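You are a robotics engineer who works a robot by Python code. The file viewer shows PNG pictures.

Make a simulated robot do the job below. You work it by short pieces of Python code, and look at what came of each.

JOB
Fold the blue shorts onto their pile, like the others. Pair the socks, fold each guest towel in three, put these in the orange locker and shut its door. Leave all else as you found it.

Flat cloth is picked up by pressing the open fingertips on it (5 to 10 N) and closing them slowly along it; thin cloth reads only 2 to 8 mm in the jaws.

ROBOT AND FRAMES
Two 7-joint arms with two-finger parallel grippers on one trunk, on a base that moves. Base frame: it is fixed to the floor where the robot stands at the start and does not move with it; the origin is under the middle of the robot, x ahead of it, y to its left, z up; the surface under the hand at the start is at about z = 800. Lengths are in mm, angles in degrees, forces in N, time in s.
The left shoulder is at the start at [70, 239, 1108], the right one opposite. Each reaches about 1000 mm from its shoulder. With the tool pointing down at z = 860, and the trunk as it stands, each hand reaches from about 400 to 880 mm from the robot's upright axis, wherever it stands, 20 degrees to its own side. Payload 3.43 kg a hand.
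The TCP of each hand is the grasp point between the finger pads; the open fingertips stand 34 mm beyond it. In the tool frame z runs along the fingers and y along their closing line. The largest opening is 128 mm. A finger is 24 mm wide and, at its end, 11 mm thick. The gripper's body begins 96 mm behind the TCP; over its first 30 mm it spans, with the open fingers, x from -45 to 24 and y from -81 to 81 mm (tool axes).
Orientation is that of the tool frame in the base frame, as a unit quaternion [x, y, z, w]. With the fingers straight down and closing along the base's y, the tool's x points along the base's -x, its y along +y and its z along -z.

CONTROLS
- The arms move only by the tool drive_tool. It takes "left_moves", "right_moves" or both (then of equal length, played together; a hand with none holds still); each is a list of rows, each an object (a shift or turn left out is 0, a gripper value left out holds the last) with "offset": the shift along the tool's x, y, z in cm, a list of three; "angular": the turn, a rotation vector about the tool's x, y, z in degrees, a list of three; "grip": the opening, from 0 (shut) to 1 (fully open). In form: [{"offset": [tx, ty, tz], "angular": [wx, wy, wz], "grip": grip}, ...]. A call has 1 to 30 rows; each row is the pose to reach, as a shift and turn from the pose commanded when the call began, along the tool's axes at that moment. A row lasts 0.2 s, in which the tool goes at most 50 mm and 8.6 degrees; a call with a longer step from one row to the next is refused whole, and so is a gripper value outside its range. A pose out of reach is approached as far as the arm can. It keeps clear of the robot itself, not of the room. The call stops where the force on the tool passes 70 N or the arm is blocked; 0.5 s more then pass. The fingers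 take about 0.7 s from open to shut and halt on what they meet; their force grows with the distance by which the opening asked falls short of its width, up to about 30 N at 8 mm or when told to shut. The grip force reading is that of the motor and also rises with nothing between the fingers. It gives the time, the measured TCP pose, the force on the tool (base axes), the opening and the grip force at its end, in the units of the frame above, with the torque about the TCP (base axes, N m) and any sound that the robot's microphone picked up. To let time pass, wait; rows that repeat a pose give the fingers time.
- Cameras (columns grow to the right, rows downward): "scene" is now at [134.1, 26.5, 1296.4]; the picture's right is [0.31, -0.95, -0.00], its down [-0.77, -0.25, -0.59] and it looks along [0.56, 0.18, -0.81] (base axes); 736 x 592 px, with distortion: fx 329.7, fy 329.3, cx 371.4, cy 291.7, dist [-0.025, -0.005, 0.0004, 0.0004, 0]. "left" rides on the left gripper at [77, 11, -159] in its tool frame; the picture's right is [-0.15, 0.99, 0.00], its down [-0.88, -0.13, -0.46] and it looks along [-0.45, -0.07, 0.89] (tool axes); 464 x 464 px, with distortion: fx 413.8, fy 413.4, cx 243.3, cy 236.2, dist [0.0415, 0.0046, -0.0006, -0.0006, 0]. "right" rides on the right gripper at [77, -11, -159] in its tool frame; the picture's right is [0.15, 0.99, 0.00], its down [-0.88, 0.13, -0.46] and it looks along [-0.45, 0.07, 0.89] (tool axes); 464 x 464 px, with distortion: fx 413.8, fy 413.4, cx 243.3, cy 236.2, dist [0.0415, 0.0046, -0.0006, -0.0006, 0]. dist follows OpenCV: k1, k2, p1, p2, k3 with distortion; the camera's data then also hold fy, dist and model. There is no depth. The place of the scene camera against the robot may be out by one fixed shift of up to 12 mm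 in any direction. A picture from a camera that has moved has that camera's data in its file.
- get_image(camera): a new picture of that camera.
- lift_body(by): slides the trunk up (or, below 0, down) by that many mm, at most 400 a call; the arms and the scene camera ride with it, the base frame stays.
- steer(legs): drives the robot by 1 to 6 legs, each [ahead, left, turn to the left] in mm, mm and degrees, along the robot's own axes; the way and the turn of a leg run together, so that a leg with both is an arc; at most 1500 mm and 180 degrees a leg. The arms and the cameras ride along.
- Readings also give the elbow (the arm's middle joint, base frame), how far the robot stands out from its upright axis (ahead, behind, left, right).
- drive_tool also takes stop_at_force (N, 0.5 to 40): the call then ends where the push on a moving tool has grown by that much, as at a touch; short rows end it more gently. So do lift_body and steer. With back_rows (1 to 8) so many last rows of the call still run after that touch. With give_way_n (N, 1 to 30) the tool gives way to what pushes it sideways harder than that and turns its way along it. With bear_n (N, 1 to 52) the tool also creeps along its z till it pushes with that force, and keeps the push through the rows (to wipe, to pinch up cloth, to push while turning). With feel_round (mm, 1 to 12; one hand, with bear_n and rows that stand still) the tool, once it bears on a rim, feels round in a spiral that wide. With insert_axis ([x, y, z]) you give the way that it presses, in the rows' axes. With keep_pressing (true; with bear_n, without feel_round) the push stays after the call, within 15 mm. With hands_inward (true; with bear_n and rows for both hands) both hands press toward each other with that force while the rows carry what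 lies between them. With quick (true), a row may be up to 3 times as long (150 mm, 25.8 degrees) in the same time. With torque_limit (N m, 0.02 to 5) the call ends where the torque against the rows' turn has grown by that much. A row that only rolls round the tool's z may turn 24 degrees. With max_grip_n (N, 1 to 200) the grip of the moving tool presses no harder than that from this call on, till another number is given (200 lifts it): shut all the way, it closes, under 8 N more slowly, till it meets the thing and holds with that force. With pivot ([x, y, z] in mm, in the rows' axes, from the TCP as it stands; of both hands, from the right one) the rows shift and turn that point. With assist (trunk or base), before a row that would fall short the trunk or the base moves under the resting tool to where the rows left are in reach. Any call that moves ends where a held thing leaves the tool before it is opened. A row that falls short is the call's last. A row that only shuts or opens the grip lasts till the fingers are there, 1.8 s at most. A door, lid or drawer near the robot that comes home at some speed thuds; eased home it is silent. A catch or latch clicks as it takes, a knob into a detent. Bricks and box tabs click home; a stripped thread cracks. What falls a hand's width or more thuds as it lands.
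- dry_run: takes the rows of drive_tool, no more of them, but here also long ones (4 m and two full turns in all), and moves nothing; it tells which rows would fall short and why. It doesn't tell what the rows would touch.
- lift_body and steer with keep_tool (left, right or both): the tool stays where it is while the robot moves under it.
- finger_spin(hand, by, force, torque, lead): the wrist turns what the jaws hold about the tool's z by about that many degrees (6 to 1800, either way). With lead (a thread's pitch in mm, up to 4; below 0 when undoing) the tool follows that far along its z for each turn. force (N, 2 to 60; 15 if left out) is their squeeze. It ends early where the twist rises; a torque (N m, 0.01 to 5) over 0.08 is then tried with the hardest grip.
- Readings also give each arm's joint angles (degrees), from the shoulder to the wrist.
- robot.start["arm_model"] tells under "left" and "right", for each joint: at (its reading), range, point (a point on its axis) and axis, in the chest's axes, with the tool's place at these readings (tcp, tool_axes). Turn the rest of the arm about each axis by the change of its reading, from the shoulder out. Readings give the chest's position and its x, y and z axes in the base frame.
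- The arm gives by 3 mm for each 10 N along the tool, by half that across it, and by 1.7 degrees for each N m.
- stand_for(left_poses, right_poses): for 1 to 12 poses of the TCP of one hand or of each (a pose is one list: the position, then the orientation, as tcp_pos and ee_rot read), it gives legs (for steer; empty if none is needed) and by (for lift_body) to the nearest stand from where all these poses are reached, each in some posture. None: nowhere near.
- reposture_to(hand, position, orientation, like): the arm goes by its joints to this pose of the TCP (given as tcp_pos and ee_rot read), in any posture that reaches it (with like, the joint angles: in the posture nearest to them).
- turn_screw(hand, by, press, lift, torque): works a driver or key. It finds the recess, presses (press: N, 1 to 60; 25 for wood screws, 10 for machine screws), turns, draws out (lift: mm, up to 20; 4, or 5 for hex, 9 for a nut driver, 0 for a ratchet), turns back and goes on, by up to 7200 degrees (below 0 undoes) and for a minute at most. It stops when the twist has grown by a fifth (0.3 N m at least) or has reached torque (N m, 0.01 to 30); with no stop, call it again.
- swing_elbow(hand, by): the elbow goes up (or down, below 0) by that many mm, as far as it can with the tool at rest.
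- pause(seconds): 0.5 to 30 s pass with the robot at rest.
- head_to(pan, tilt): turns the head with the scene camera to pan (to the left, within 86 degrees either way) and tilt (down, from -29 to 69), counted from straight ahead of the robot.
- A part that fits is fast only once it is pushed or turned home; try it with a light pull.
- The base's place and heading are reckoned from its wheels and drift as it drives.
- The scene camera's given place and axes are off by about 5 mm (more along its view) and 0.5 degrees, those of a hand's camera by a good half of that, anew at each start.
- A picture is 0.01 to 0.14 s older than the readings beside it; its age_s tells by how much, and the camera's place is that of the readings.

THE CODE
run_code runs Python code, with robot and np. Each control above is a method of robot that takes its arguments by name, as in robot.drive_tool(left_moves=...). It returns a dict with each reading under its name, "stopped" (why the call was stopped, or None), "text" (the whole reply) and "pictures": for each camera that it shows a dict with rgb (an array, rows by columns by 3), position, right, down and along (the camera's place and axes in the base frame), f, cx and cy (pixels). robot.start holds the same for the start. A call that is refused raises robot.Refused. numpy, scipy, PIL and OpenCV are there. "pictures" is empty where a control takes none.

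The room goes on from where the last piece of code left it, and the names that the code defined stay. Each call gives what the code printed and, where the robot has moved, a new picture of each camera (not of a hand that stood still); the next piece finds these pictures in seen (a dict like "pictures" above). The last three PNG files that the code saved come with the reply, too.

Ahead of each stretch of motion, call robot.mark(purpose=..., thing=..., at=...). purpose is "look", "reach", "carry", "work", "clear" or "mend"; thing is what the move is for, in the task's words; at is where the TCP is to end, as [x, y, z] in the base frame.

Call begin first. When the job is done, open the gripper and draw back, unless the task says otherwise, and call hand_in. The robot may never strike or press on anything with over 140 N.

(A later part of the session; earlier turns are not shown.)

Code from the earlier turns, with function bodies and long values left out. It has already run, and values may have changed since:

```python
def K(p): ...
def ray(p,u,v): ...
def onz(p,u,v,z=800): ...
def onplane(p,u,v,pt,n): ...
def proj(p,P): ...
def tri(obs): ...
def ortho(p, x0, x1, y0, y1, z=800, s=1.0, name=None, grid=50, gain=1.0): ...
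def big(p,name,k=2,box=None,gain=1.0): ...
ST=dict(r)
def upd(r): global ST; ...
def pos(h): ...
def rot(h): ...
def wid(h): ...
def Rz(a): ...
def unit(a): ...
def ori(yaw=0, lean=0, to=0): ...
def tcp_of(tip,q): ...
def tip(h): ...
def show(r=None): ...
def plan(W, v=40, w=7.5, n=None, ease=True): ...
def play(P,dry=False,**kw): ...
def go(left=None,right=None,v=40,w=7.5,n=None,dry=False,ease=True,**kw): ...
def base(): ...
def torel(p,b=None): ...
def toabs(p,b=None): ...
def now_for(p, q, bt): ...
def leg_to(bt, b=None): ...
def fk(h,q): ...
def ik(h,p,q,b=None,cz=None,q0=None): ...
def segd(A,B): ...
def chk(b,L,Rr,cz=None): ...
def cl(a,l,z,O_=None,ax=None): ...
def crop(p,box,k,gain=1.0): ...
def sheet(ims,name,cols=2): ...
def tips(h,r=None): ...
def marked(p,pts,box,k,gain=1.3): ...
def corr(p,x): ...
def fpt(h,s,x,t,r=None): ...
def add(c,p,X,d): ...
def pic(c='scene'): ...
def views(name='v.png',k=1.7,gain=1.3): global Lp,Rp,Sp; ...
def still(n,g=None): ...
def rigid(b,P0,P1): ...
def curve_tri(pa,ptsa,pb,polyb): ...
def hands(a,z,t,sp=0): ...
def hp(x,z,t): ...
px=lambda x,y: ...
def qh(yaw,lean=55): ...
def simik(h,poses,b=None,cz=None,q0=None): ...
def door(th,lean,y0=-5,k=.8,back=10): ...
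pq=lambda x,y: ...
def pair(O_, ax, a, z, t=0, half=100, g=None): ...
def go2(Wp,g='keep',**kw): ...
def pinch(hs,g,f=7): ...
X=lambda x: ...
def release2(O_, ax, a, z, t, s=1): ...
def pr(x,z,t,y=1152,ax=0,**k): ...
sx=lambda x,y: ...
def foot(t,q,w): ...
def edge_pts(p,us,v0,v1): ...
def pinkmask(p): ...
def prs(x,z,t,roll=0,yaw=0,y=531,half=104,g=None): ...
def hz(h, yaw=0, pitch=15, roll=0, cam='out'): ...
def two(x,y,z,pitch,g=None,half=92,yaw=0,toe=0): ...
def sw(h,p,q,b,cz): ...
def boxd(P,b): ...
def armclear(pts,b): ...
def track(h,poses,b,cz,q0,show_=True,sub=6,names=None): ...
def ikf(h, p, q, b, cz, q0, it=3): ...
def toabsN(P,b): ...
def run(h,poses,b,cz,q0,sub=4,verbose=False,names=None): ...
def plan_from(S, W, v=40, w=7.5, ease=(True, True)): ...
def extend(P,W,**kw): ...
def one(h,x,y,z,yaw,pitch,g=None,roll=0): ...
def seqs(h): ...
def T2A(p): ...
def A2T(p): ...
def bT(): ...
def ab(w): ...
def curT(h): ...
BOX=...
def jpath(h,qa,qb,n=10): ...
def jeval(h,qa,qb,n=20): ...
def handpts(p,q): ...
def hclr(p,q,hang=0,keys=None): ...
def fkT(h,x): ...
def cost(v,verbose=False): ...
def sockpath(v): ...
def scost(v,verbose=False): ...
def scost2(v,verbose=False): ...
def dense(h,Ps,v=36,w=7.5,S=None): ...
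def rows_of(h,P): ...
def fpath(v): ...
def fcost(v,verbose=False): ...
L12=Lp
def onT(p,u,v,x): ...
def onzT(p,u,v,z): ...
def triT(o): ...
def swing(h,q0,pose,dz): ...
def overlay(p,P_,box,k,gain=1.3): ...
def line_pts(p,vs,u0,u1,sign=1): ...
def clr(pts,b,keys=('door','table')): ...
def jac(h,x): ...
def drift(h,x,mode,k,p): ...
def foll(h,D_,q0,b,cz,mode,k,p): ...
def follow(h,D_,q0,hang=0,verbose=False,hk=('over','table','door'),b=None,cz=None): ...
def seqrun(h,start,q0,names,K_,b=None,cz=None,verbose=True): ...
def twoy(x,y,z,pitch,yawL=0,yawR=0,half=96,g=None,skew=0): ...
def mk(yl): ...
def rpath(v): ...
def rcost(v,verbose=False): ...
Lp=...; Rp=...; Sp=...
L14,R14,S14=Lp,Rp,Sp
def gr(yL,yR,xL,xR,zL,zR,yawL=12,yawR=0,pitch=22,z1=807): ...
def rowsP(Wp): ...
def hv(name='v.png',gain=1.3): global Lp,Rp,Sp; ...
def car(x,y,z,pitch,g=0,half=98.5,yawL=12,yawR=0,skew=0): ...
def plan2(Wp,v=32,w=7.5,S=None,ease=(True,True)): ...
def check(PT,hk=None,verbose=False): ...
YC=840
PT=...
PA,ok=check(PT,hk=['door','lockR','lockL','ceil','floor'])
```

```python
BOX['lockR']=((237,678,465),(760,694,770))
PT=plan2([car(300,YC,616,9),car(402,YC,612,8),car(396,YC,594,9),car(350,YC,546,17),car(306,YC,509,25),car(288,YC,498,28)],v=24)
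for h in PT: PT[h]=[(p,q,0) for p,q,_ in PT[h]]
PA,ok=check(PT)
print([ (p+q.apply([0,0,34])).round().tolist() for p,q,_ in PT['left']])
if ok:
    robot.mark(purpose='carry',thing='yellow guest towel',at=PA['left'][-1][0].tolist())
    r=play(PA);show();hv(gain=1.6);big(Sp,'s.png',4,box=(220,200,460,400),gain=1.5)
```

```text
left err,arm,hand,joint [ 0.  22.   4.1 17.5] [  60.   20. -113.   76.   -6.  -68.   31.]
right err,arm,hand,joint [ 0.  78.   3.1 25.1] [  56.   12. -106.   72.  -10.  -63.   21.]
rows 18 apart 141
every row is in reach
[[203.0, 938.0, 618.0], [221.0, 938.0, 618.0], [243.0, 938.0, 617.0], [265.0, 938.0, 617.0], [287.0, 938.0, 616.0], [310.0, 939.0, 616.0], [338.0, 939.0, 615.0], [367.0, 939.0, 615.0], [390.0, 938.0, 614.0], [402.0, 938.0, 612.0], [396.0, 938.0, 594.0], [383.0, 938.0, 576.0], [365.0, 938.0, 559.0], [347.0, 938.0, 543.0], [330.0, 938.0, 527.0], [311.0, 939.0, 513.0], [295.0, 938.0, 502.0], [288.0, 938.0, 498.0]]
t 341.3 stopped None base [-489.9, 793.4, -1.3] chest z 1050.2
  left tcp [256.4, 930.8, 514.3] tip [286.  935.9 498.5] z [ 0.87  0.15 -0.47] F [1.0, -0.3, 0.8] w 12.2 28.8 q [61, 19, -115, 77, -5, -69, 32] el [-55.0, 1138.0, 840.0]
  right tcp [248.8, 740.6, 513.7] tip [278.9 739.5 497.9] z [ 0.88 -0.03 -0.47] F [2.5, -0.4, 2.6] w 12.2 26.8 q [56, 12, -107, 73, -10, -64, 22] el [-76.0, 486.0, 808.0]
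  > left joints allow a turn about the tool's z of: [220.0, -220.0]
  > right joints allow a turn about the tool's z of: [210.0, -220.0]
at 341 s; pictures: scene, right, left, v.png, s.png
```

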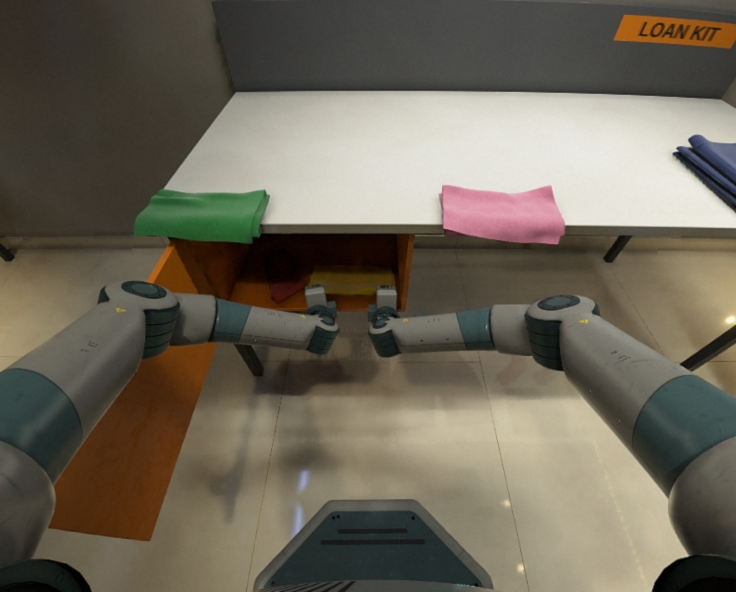

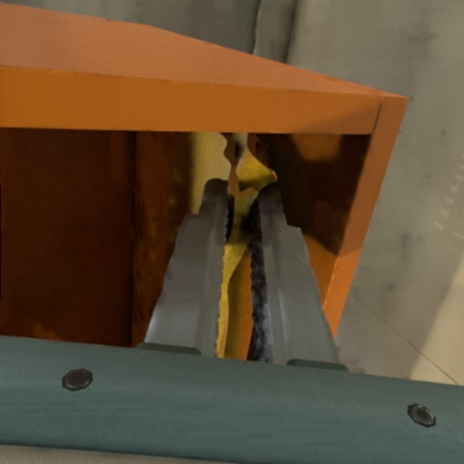

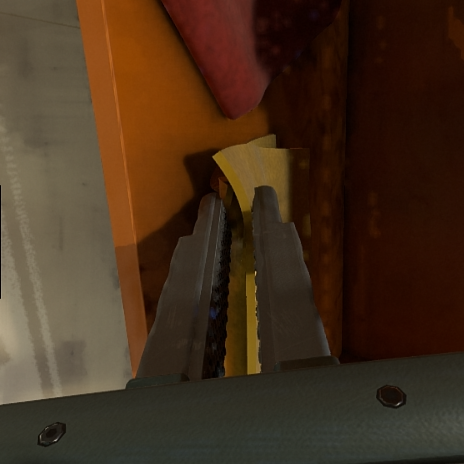

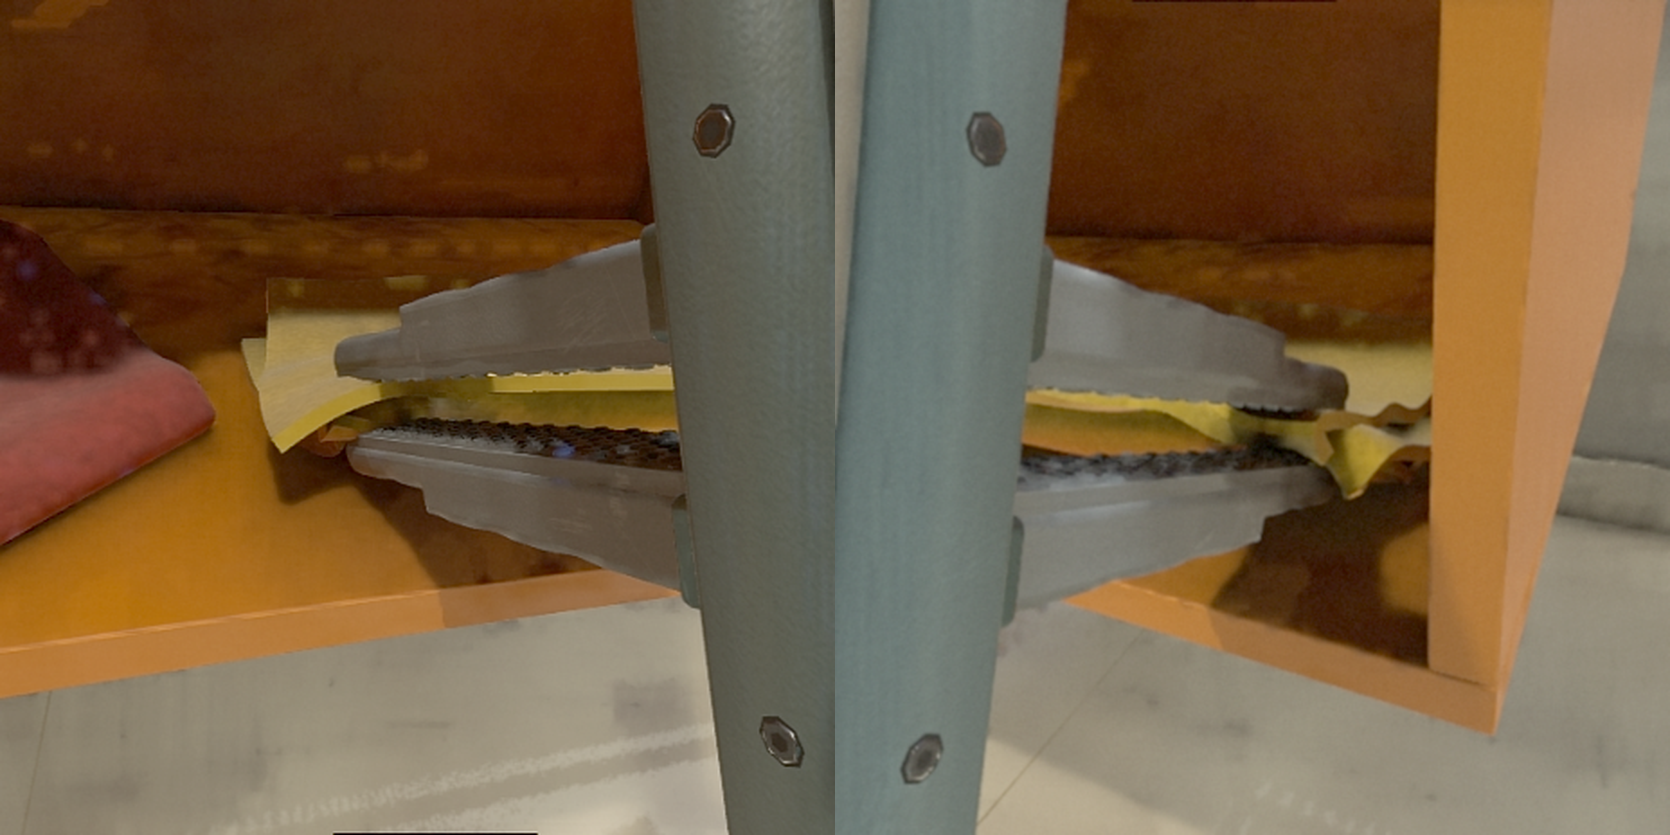

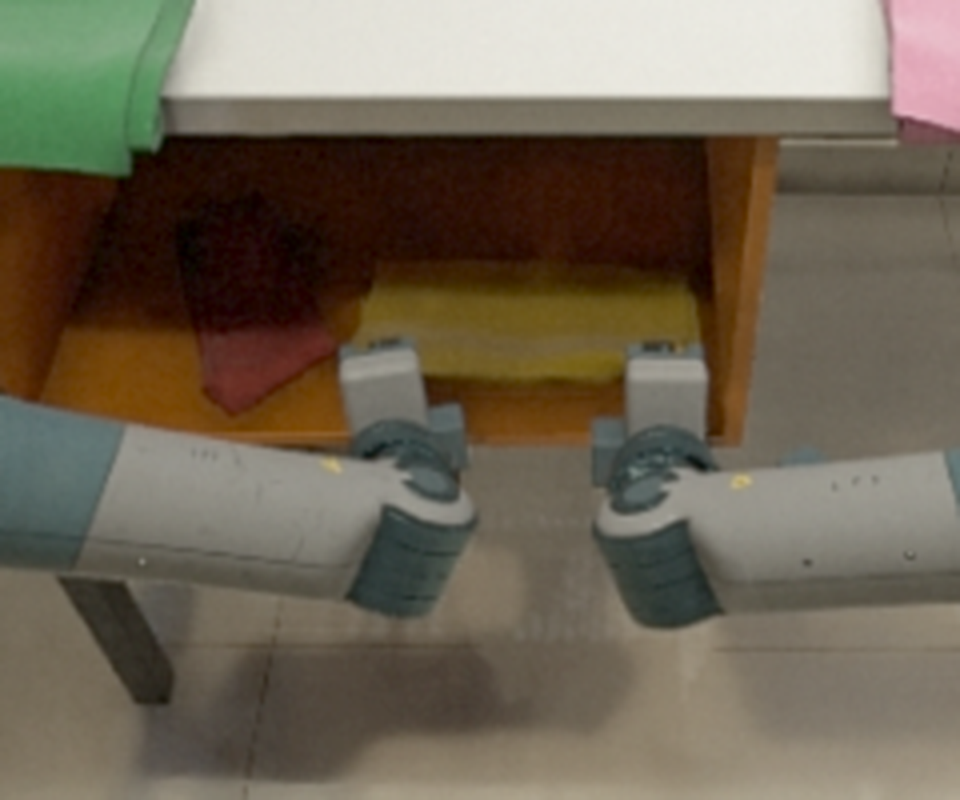

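```python
def release_rows(x,y,z,pitch,half,w0=12,yawL=12,yawR=0,skew=0):
    s,c=np.sin(np.radians(pitch)),np.cos(np.radians(pitch));o=[]
    for g,db,dz in((20,0,0),(32,0,0),(34,5,0),(34,16,0),(34,32,1),(34,50,5)):
        d=(g-w0)/2;o.append(car(x+d*s-db,y,z+d*c+dz,pitch,g,half,yawL,yawR,skew))
    return rowsP(o)
P1=release_rows(288,YC,498,28,98.5)
PREP=car(140,506,796,16,64,94,5,-5)
PT=extend(P1,rowsP([car(196,815,560,28,40),car(150,690,660,24,52,97,9,-3),car(132,545,760,18,62,95,6,-5),PREP]),v=36,ease=(False,True))
PA,ok=check(PT)
if ok:
    robot.mark(purpose='clear',thing='yellow guest towel',at=PA['left'][7][0].tolist())
    r=play({h:PA[h][:8] for h in PA});show();hv(gain=1.6);big(Sp,'s.png',4,box=(220,200,460,400),gain=1.5)
```

```text
left err,arm,hand,joint [ 0.  26.2  7.6 -0.3] [  71.  -11. -103.   99.    1. -114.   14.]
right err,arm,hand,joint [  0.  145.6   7.6   7.1] [  73.   70. -109.  137.  -18.  -75.   15.]
rows 20 apart 141
every row is in reach
t 343.6 stopped None base [-489.9, 793.4, -1.3] chest z 1049.2
  left tcp [163.6, 909.4, 575.7] tip [193.1 914.7 559.7] z [ 0.87  0.16 -0.47] F [0.9, 0.0, 0.9] w 40.2 0.0 q [64, 23, -115, 101, -4, -88, 29] el [-55.0, 1166.0, 857.0]
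  right tcp [156.5, 718.4, 575.7] tip [186.4 717.2 559.6] z [ 0.88 -0.03 -0.47] F [2.4, -0.1, 2.9] w 40.2 0.0 q [58, 21, -108, 100, -10, -82, 19] el [-82.0, 419.0, 827.0]
  > left joints allow a turn about the tool's z of: [230.0, -230.0]
  > right joints allow a turn about the tool's z of: [230.0, -220.0]
at 344 s; pictures: scene, right, left, v.png, s.png
```

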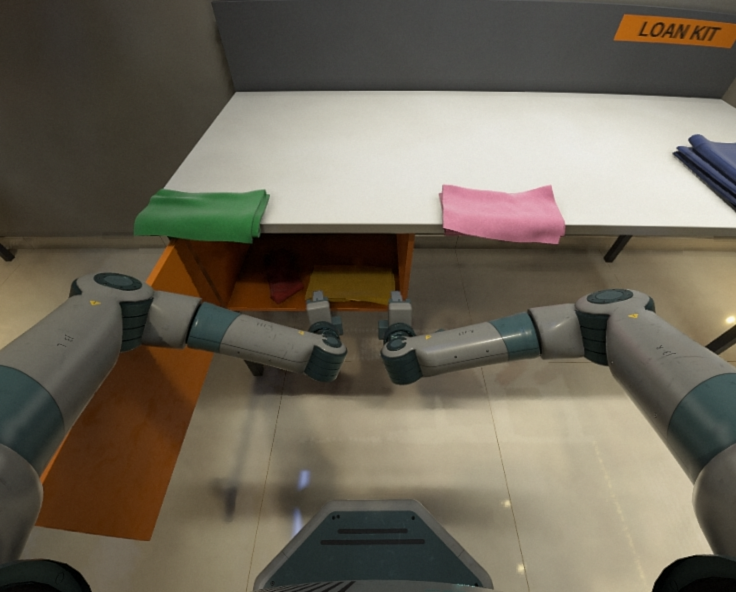

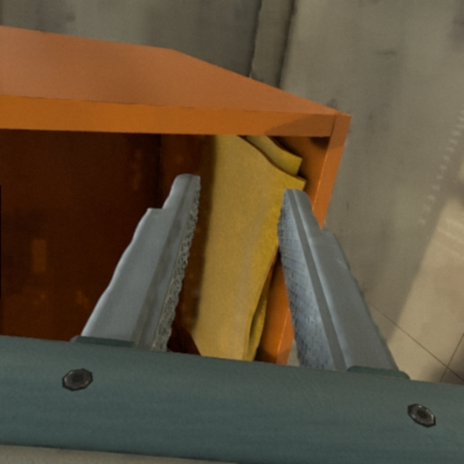

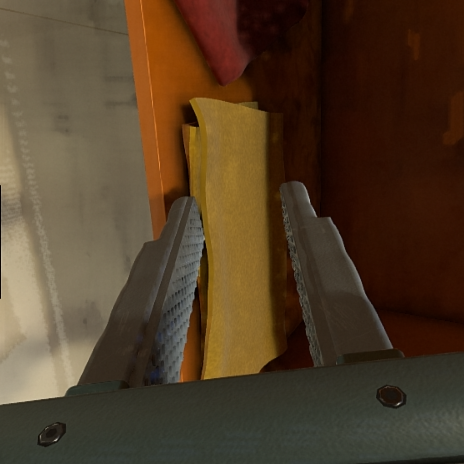

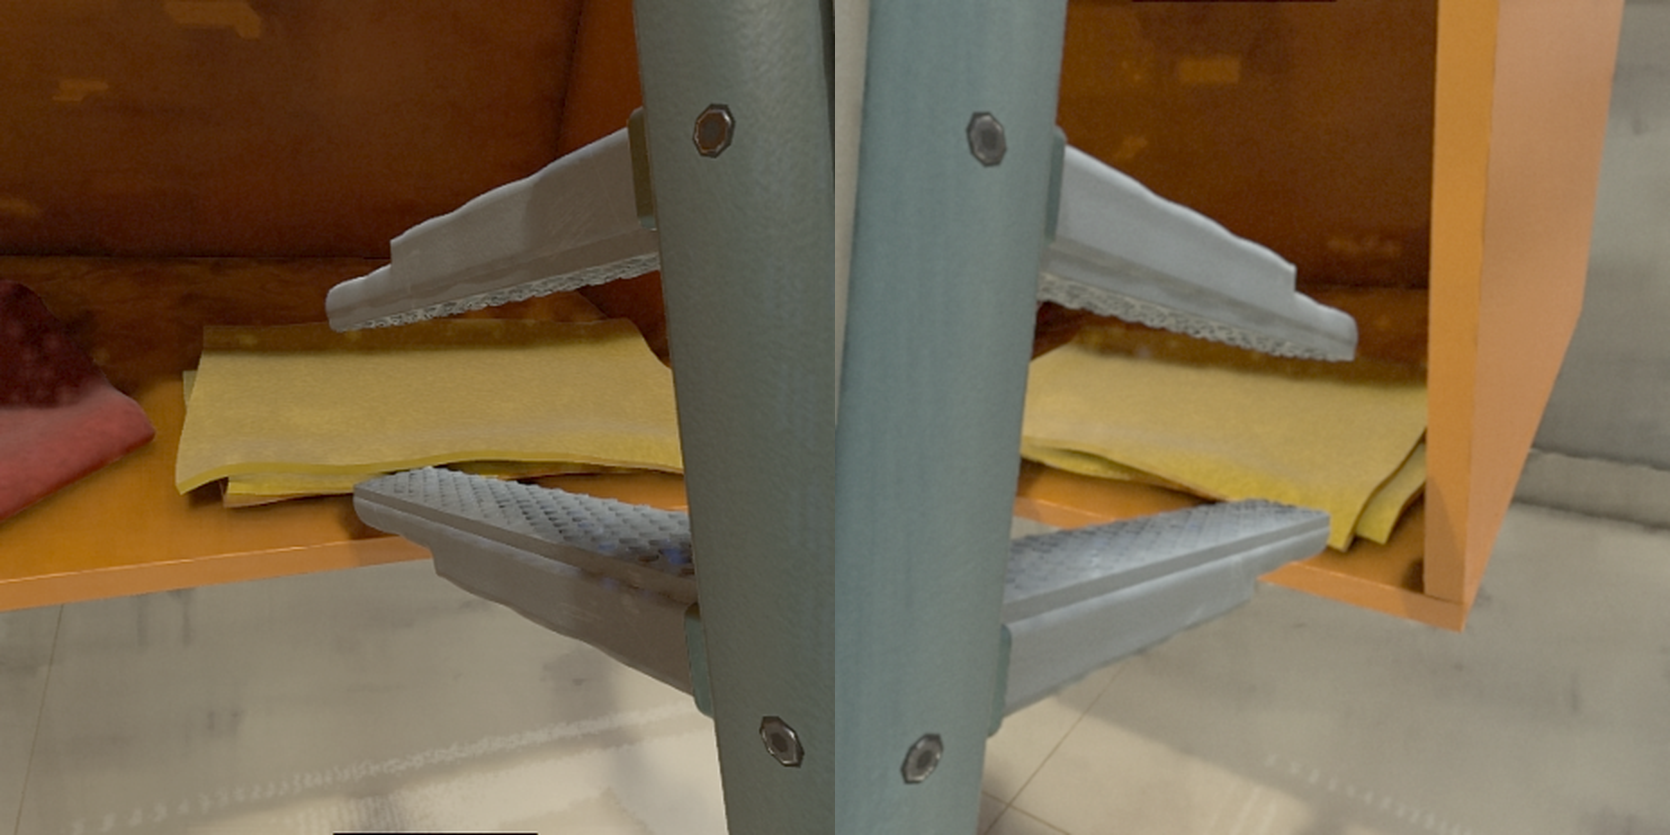

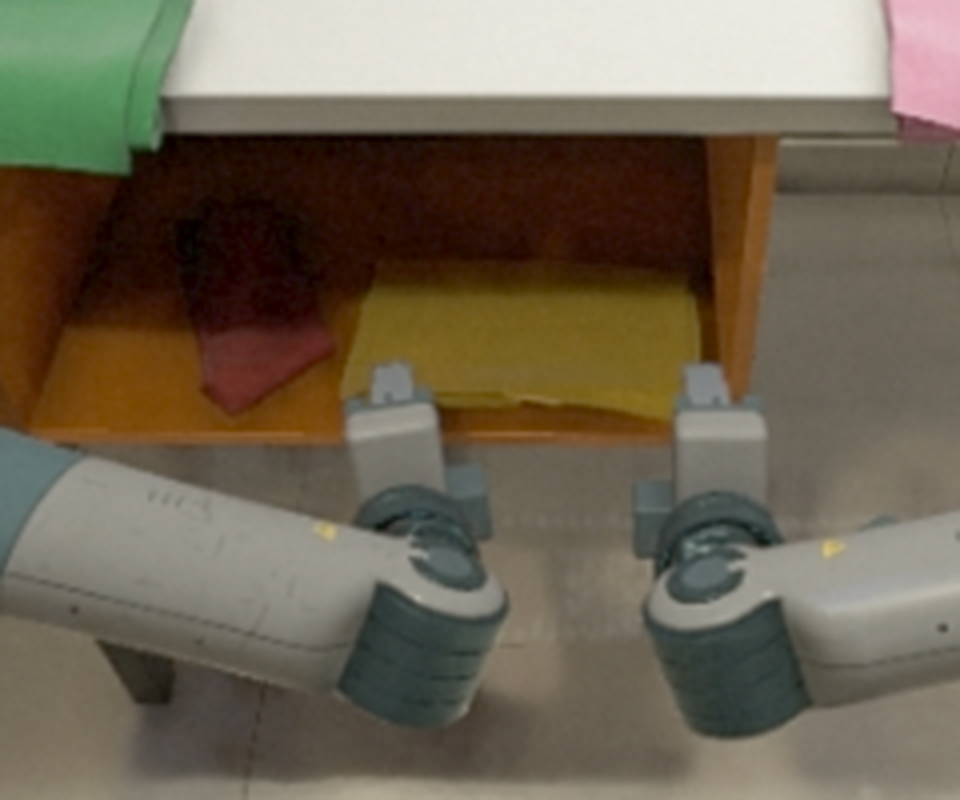

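```python
print('yellow',[onzT(Lp,u,v,z).round() for u,v,z in[(189,100,485),(182,126,481),(283,113,495),(287,348,495)]],[onzT(Rp,u,v,z).round() for u,v,z in[(306,180,480),(302,159,482)]])
PREP=car(142,506,796,18,64,94,-2,-6)
PT=plan2([car(160,700,650,24,52,97,4,-3),car(136,550,760,20,62,95,-1,-6),PREP],v=38)
PA,ok=check(PT)
if ok:
    robot.mark(purpose='reach',thing='pink guest towel',at=PA['left'][-1][0].tolist())
    r=play(PA);show();hv(gain=1.1)
```

```text
yellow [array([263., 972., 485.]), array([258., 955., 481.]), array([395., 961., 495.]), array([391., 715., 495.])] [array([248., 726., 480.]), array([255., 713., 482.])]
left err,arm,hand,joint [ 0.  38.9 32.   6. ] [  73.   -7. -103.  104.    3. -109.   13.]
right err,arm,hand,joint [  0.  170.3  31.2   6.8] [  75.   69. -109.  137.  -14.  -76.   14.]
rows 13 apart 146
every row is in reach
t 347.4 stopped None base [-489.9, 793.4, -1.3] chest z 1050.0
  left tcp [95.3, 605.6, 807.3] tip [127.5 603.3 796.7] z [ 0.95 -0.07 -0.31] F [1.1, -0.1, 1.1] w 64.0 0.0 q [75, -8, -104, 105, 4, -108, 14] el [-12.0, 936.0, 933.0]
  right tcp [89.7, 418.3, 805.7] tip [121.7 413.9 795.2] z [ 0.94 -0.13 -0.31] F [2.4, -1.1, 2.4] w 62.3 0.0 q [75, 70, -108, 137, -14, -75, 14] el [-263.0, 159.0, 994.0]
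  > left joints allow a turn about the tool's z of: [120.0, -160.0]
  > right joints allow a turn about the tool's z of: [170.0, -200.0]
at 347 s; pictures: scene, right, left, v.png
```

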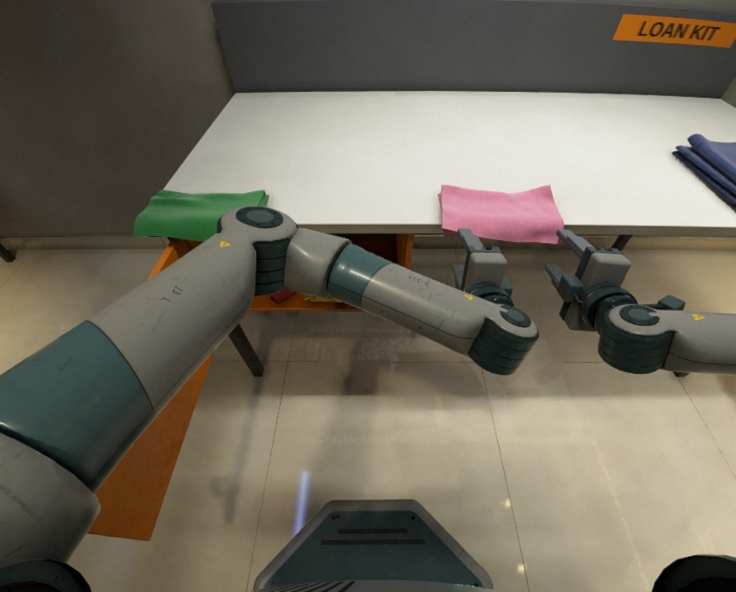

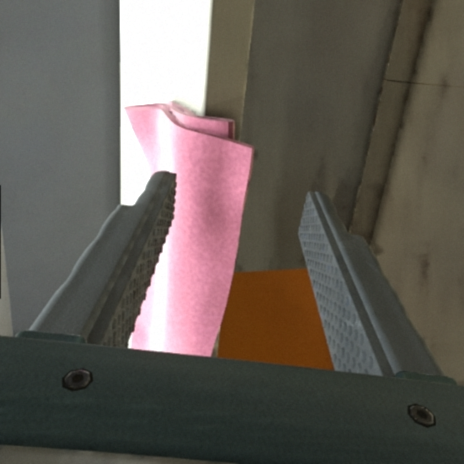

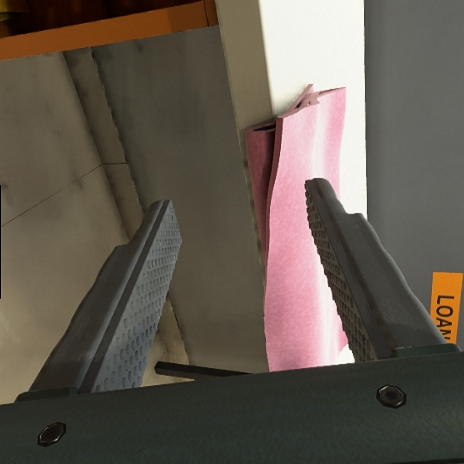

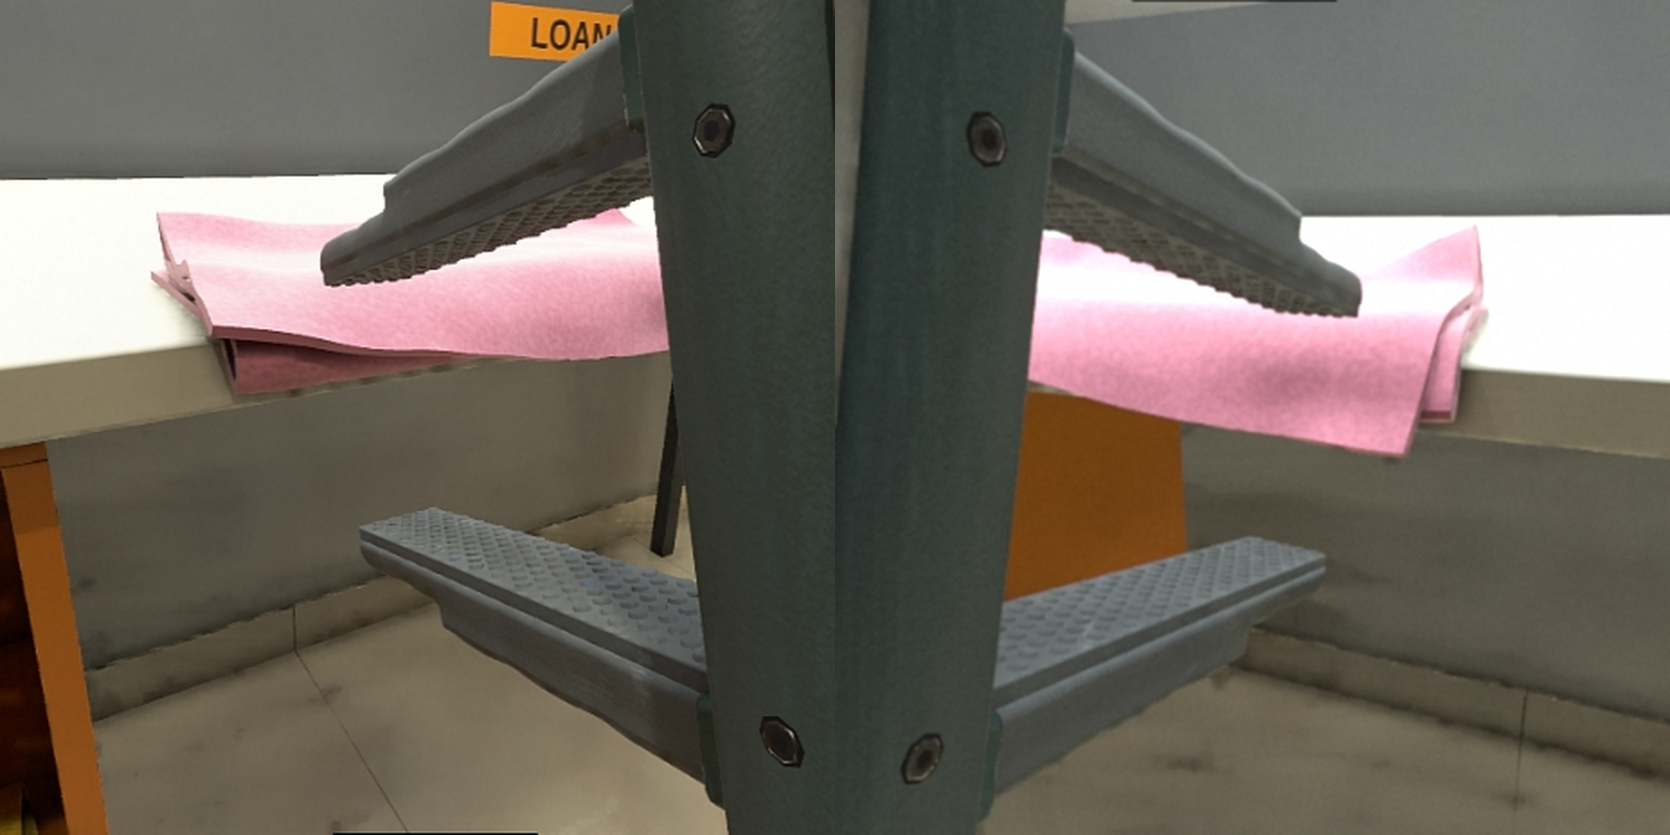

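```python
L15,R15,S15=Lp,Rp,Sp
big(Sp,'a.png',9,box=(430,178,580,255),gain=1.0)
print('edge R',[onzT(Rp,u,v,800).round(1) for u,v in[(211,5),(205,110)]],'edge L',[onzT(Lp,u,v,800).round(1) for u,v in[(257,5),(272,110)]])
print('slab bottom R',[onzT(Rp,u,v,773).round(1) for u,v in[(253.5,5),(242,135)]],'L',[onzT(Lp,u,v,773).round(1) for u,v in[(215,5),(237,130)]])
for z in(775,782,790,800,810): print(z,'top R',onzT(Rp,253,147,z).round(),'loop R',onzT(Rp,234,121,z).round(),'top L',onzT(Lp,279,118,z).round(),'loop L',onzT(Lp,245,130,z).round())
```

```text
edge R [array([211.8, 320.3, 800. ]), array([208.8, 374.5, 800. ])] edge L [array([202.6, 686.7, 800. ]), array([206.2, 634. , 800. ])]
slab bottom R [array([219.8, 315.6, 773. ]), array([215.6, 388.4, 773. ])] L [array([214.7, 690.2, 773. ]), array([215.7, 621.6, 773. ])]
775 top R [188. 391. 775.] loop R [229. 382. 775.] top L [311. 603. 775.] loop L [225. 619. 775.]
782 top R [170. 388. 782.] loop R [207. 379. 782.] top L [286. 609. 782.] loop L [206. 624. 782.]
790 top R [149. 384. 790.] loop R [182. 376. 790.] top L [256. 617. 790.] loop L [184. 630. 790.]
800 top R [122. 380. 800.] loop R [151. 373. 800.] top L [219. 626. 800.] loop L [156. 637. 800.]
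810 top R [ 96. 375. 810.] loop R [120. 370. 810.] top L [182. 635. 810.] loop L [129. 645. 810.]
at 347 s; pictures: a.png
```

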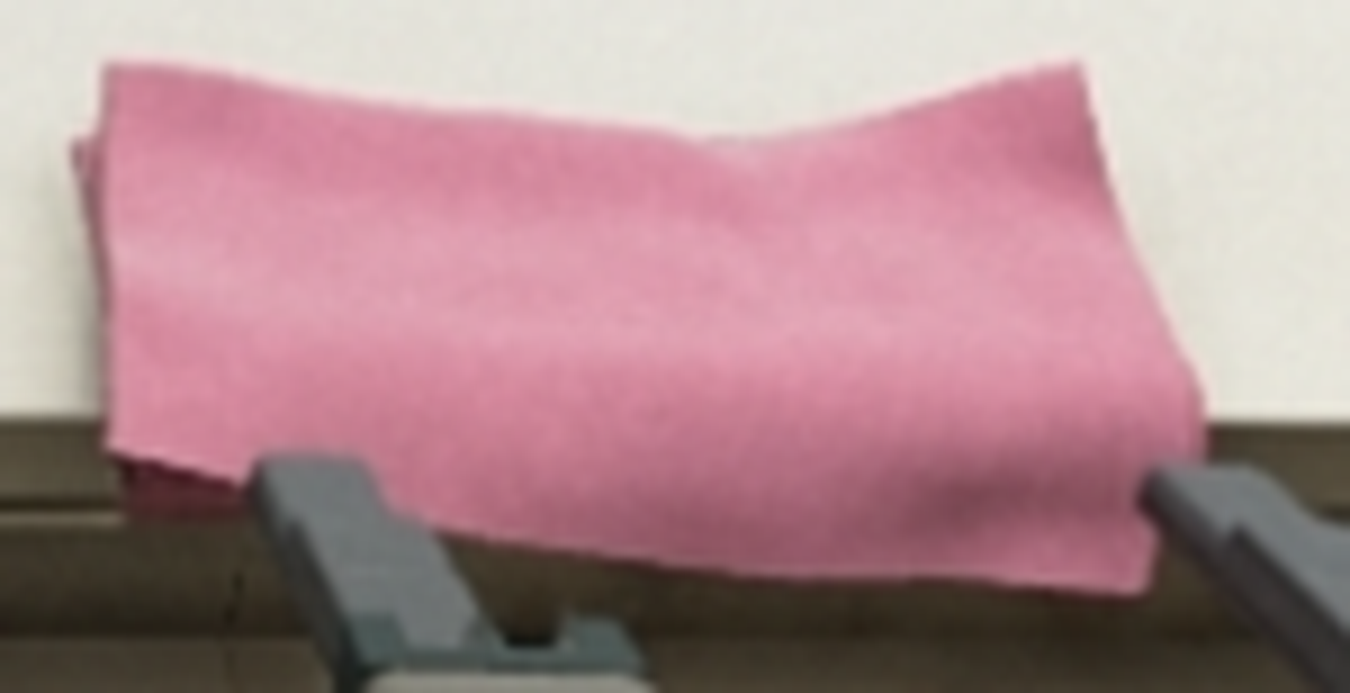

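```python
print('top R',triT([(Rp,253,147),(Sp,430+1143/9-.5,178+596/9-.5)]))
print('top L',triT([(Lp,279,118),(Sp,430+107/9-.5,178+450/9-.5)]))
print('loop L',triT([(Lp,245,130),(Sp,430+122/9-.5,178+520/9-.5)]))
print('far L',triT([(Lp,346,87),(Sp,430+105/9-.5,178+62/9-.5)]),'far R',triT([(Rp,125,107),(Sp,430+1082/9-.5,178+62/9-.5)]))
print('edge scene',[onzT(Sp,u,v,800).round(1) for u,v in[(434,178+418/9-.5),(574,178+423/9-.5)]],[onzT(Sp,u,v,773).round(1) for u,v in[(434,178+503/9-.5)]])
# table edge as the line common to all views so far
for nm,p,uv in(('R',Rp,[(211,5),(205,110)]),('L',Lp,[(257,5),(272,110)]),('L12',L12,[(622/1.8,70/1.8),(600/1.8,580/1.8)])):
    print(nm,A2T(p['position']).round(),[[onT(p,u,v,x)[2].round(1) for u,v in uv] for x in(205,210,215,220)])
```

```text
top R (array([179.1, 389.7, 777.8]), array([0.7, 0.7]))
top L (array([192.6, 632.4, 807.2]), array([0.1, 0.1]))
loop L (array([193.4, 626.3, 786.3]), array([0.9, 0.9]))
far L (array([313.9, 620.8, 829.9]), array([0.2, 0.2])) far R (array([302.6, 386.4, 838.9]), array([0.2, 0.2]))
edge scene [array([213. , 643.9, 800. ]), array([213.8, 349.9, 800. ])] [array([214.9, 640. , 773. ])]
R [-40. 352. 862.] [[np.float64(801.7), np.float64(800.9)], [np.float64(800.4), np.float64(799.7)], [np.float64(799.2), np.float64(798.5)], [np.float64(798.0), np.float64(797.2)]]
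L [-29. 688. 867.] [[np.float64(799.3), np.float64(800.3)], [np.float64(797.8), np.float64(798.9)], [np.float64(796.4), np.float64(797.5)], [np.float64(794.9), np.float64(796.0)]]
L12 [  25. 1110.  844.] [[np.float64(800.8), np.float64(800.3)], [np.float64(799.6), np.float64(799.1)], [np.float64(798.4), np.float64(797.9)], [np.float64(797.2), np.float64(796.7)]]
at 347 s; pictures: none, as the robot has not moved
```

```python
def scoop(yL,yR,xf,zs,yaws,pitch,xlow=208,g0=70,z1=807):
    s=np.sin(np.radians(pitch));o=[]
    def row(dx,f,g):
        w=[]
        for h,y,x1,z0,yw in zip(('left','right'),(yL,yR),xf,zs,yaws):
            xl=xlow+(x1-6*s-xlow)*f;w.append(ab(one(h,xl+max(g,12)/2*s+dx,y,z0+(z1-z0)*f,yw,pitch,g)))
        return w
    return [row(-62,0,g0),row(-36,0,g0),row(-12,0,g0),row(0,.03,g0-3),row(0,.25,55),row(0,.55,38),row(0,.85,20),row(0,1,0),row(0,1,0)]
Wg=scoop(608,407,(208,204),(798,797),(-2,-6),18)
robot.mark(purpose='reach',thing='pink guest towel',at=Wg[-1][0][0].tolist())
r=play(rowsP(Wg));show();Lp=pic('left');Rp=pic('right');Sp=pic()
sheet([crop(Lp,(170,90,340,290),4.8,1.3).rotate(90,expand=True),crop(Rp,(140,90,310,290),4.8,1.1).rotate(-90,expand=True)],'a.png')
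```

```text
t 350.0 stopped None base [-489.9, 793.4, -1.3] chest z 1049.7
  left tcp [162.4, 611.5, 818.0] tip [194.7 609.  807.7] z [ 0.95 -0.07 -0.3 ] F [1.6, -0.4, 1.8] w 9.8 25.6 q [77, -5, -102, 98, 5, -98, 12] el [-3.0, 958.0, 951.0]
  right tcp [151.5, 413.2, 817.5] tip [183.5 408.8 806.9] z [ 0.94 -0.13 -0.31] F [3.1, -0.6, 2.9] w 12.9 30.0 q [79, 66, -106, 129, -7, -69, 12] el [-236.0, 170.0, 1004.0]
  > left joints allow a turn about the tool's z of: [130.0, -170.0]
  > right joints allow a turn about the tool's z of: [280.0, -200.0]
at 350 s; pictures: scene, right, left, a.png
```

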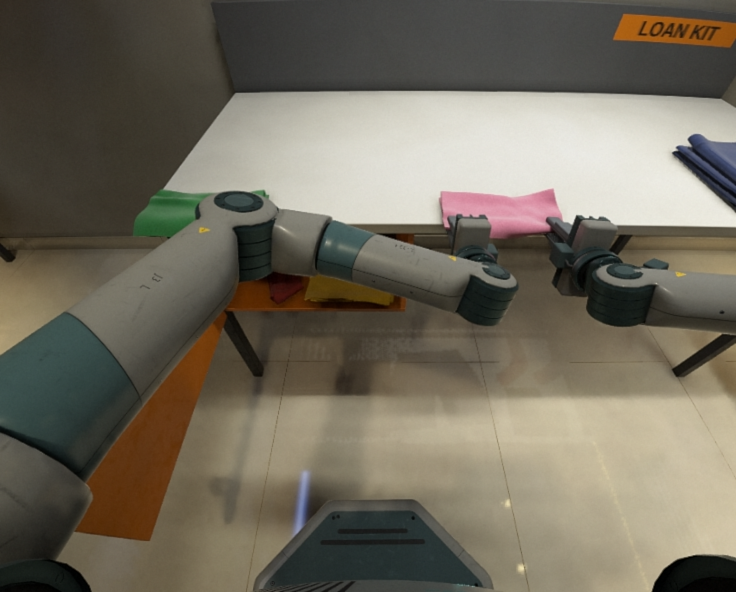

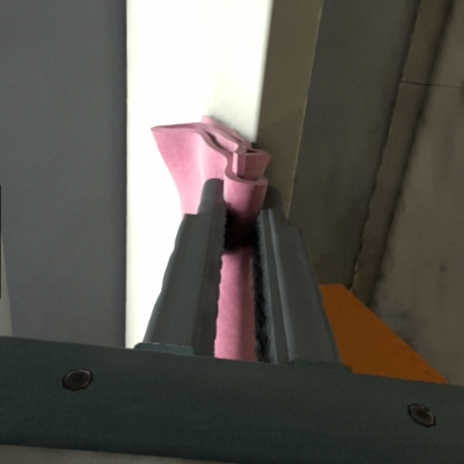

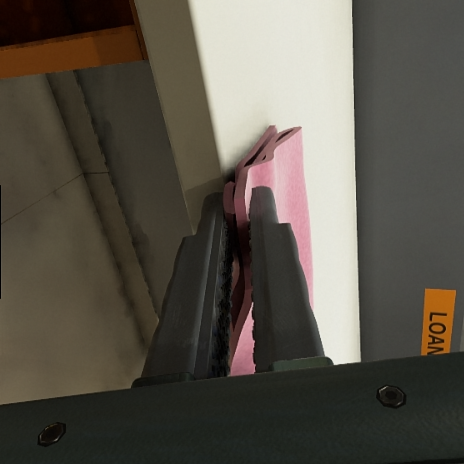

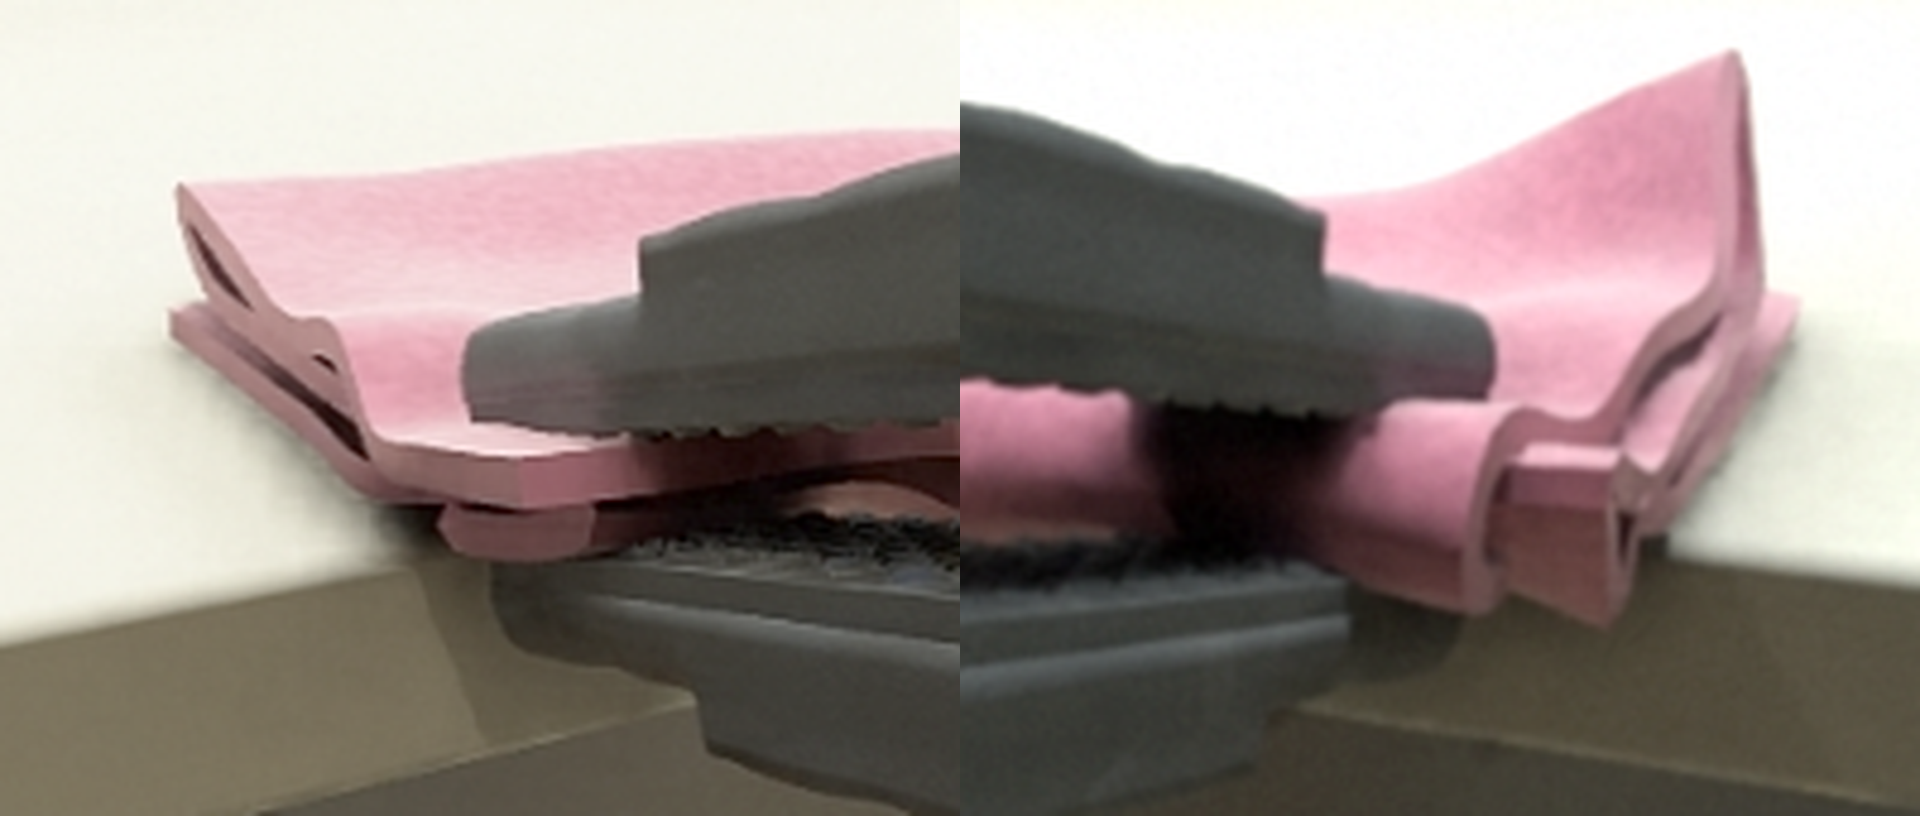

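```python
YC2=844
cp=lambda x,y,z,p,yl,yr:car(x,y,z,p,0,100.5,yl,yr,2)
PT=plan2([cp(200,507,845,24,-2,-6),cp(180,507,888,32,-2,-6),cp(160,514,882,34,-2,-6),cp(152,570,800,28,0,-5),cp(160,720,695,19,5,-3),cp(198,YC2,636,11,10,0)],v=30)
for h in PT: PT[h]=[(p,q,0) for p,q,_ in PT[h]]
PA,ok=check(PT,hk=['door','lockR','lockL','ceil','floor'])
if ok:
    robot.mark(purpose='carry',thing='pink guest towel',at=PA['left'][-1][0].tolist())
    r=play(PA);show();hv();big(Sp,'s.png',4,box=(220,200,460,400),gain=1.4)
```

```text
left err,arm,hand,joint [ 0.  41.  69.1  8.9] [  67.   26. -123.  106.  -19.  -98.   35.]
right err,arm,hand,joint [  0.  151.8  49.5   4.9] [  57.   18. -110.  101.  -26.  -93.   21.]
rows 21 apart 155
every row is in reach
t 355.5 stopped None base [-489.9, 793.4, -1.3] chest z 1049.6
  left tcp [163.0, 941.0, 642.8] tip [196.  945.7 636.1] z [ 0.97  0.14 -0.2 ] F [1.2, -1.6, 1.0] w 9.8 25.3 q [66, 27, -121, 107, -20, -98, 32] el [-56.0, 1192.0, 875.0]
  right tcp [154.9, 745.3, 641.3] tip [188.2 743.9 634.8] z [ 0.98 -0.04 -0.19] F [3.3, -0.4, 2.9] w 11.5 30.1 q [60, 17, -113, 102, -24, -94, 23] el [-70.0, 448.0, 830.0]
  > left joints allow a turn about the tool's z of: [230.0, -230.0]
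  > right joints allow a turn about the tool's z of: [210.0, -230.0]
at 356 s; pictures: scene, right, left, v.png, s.png
```

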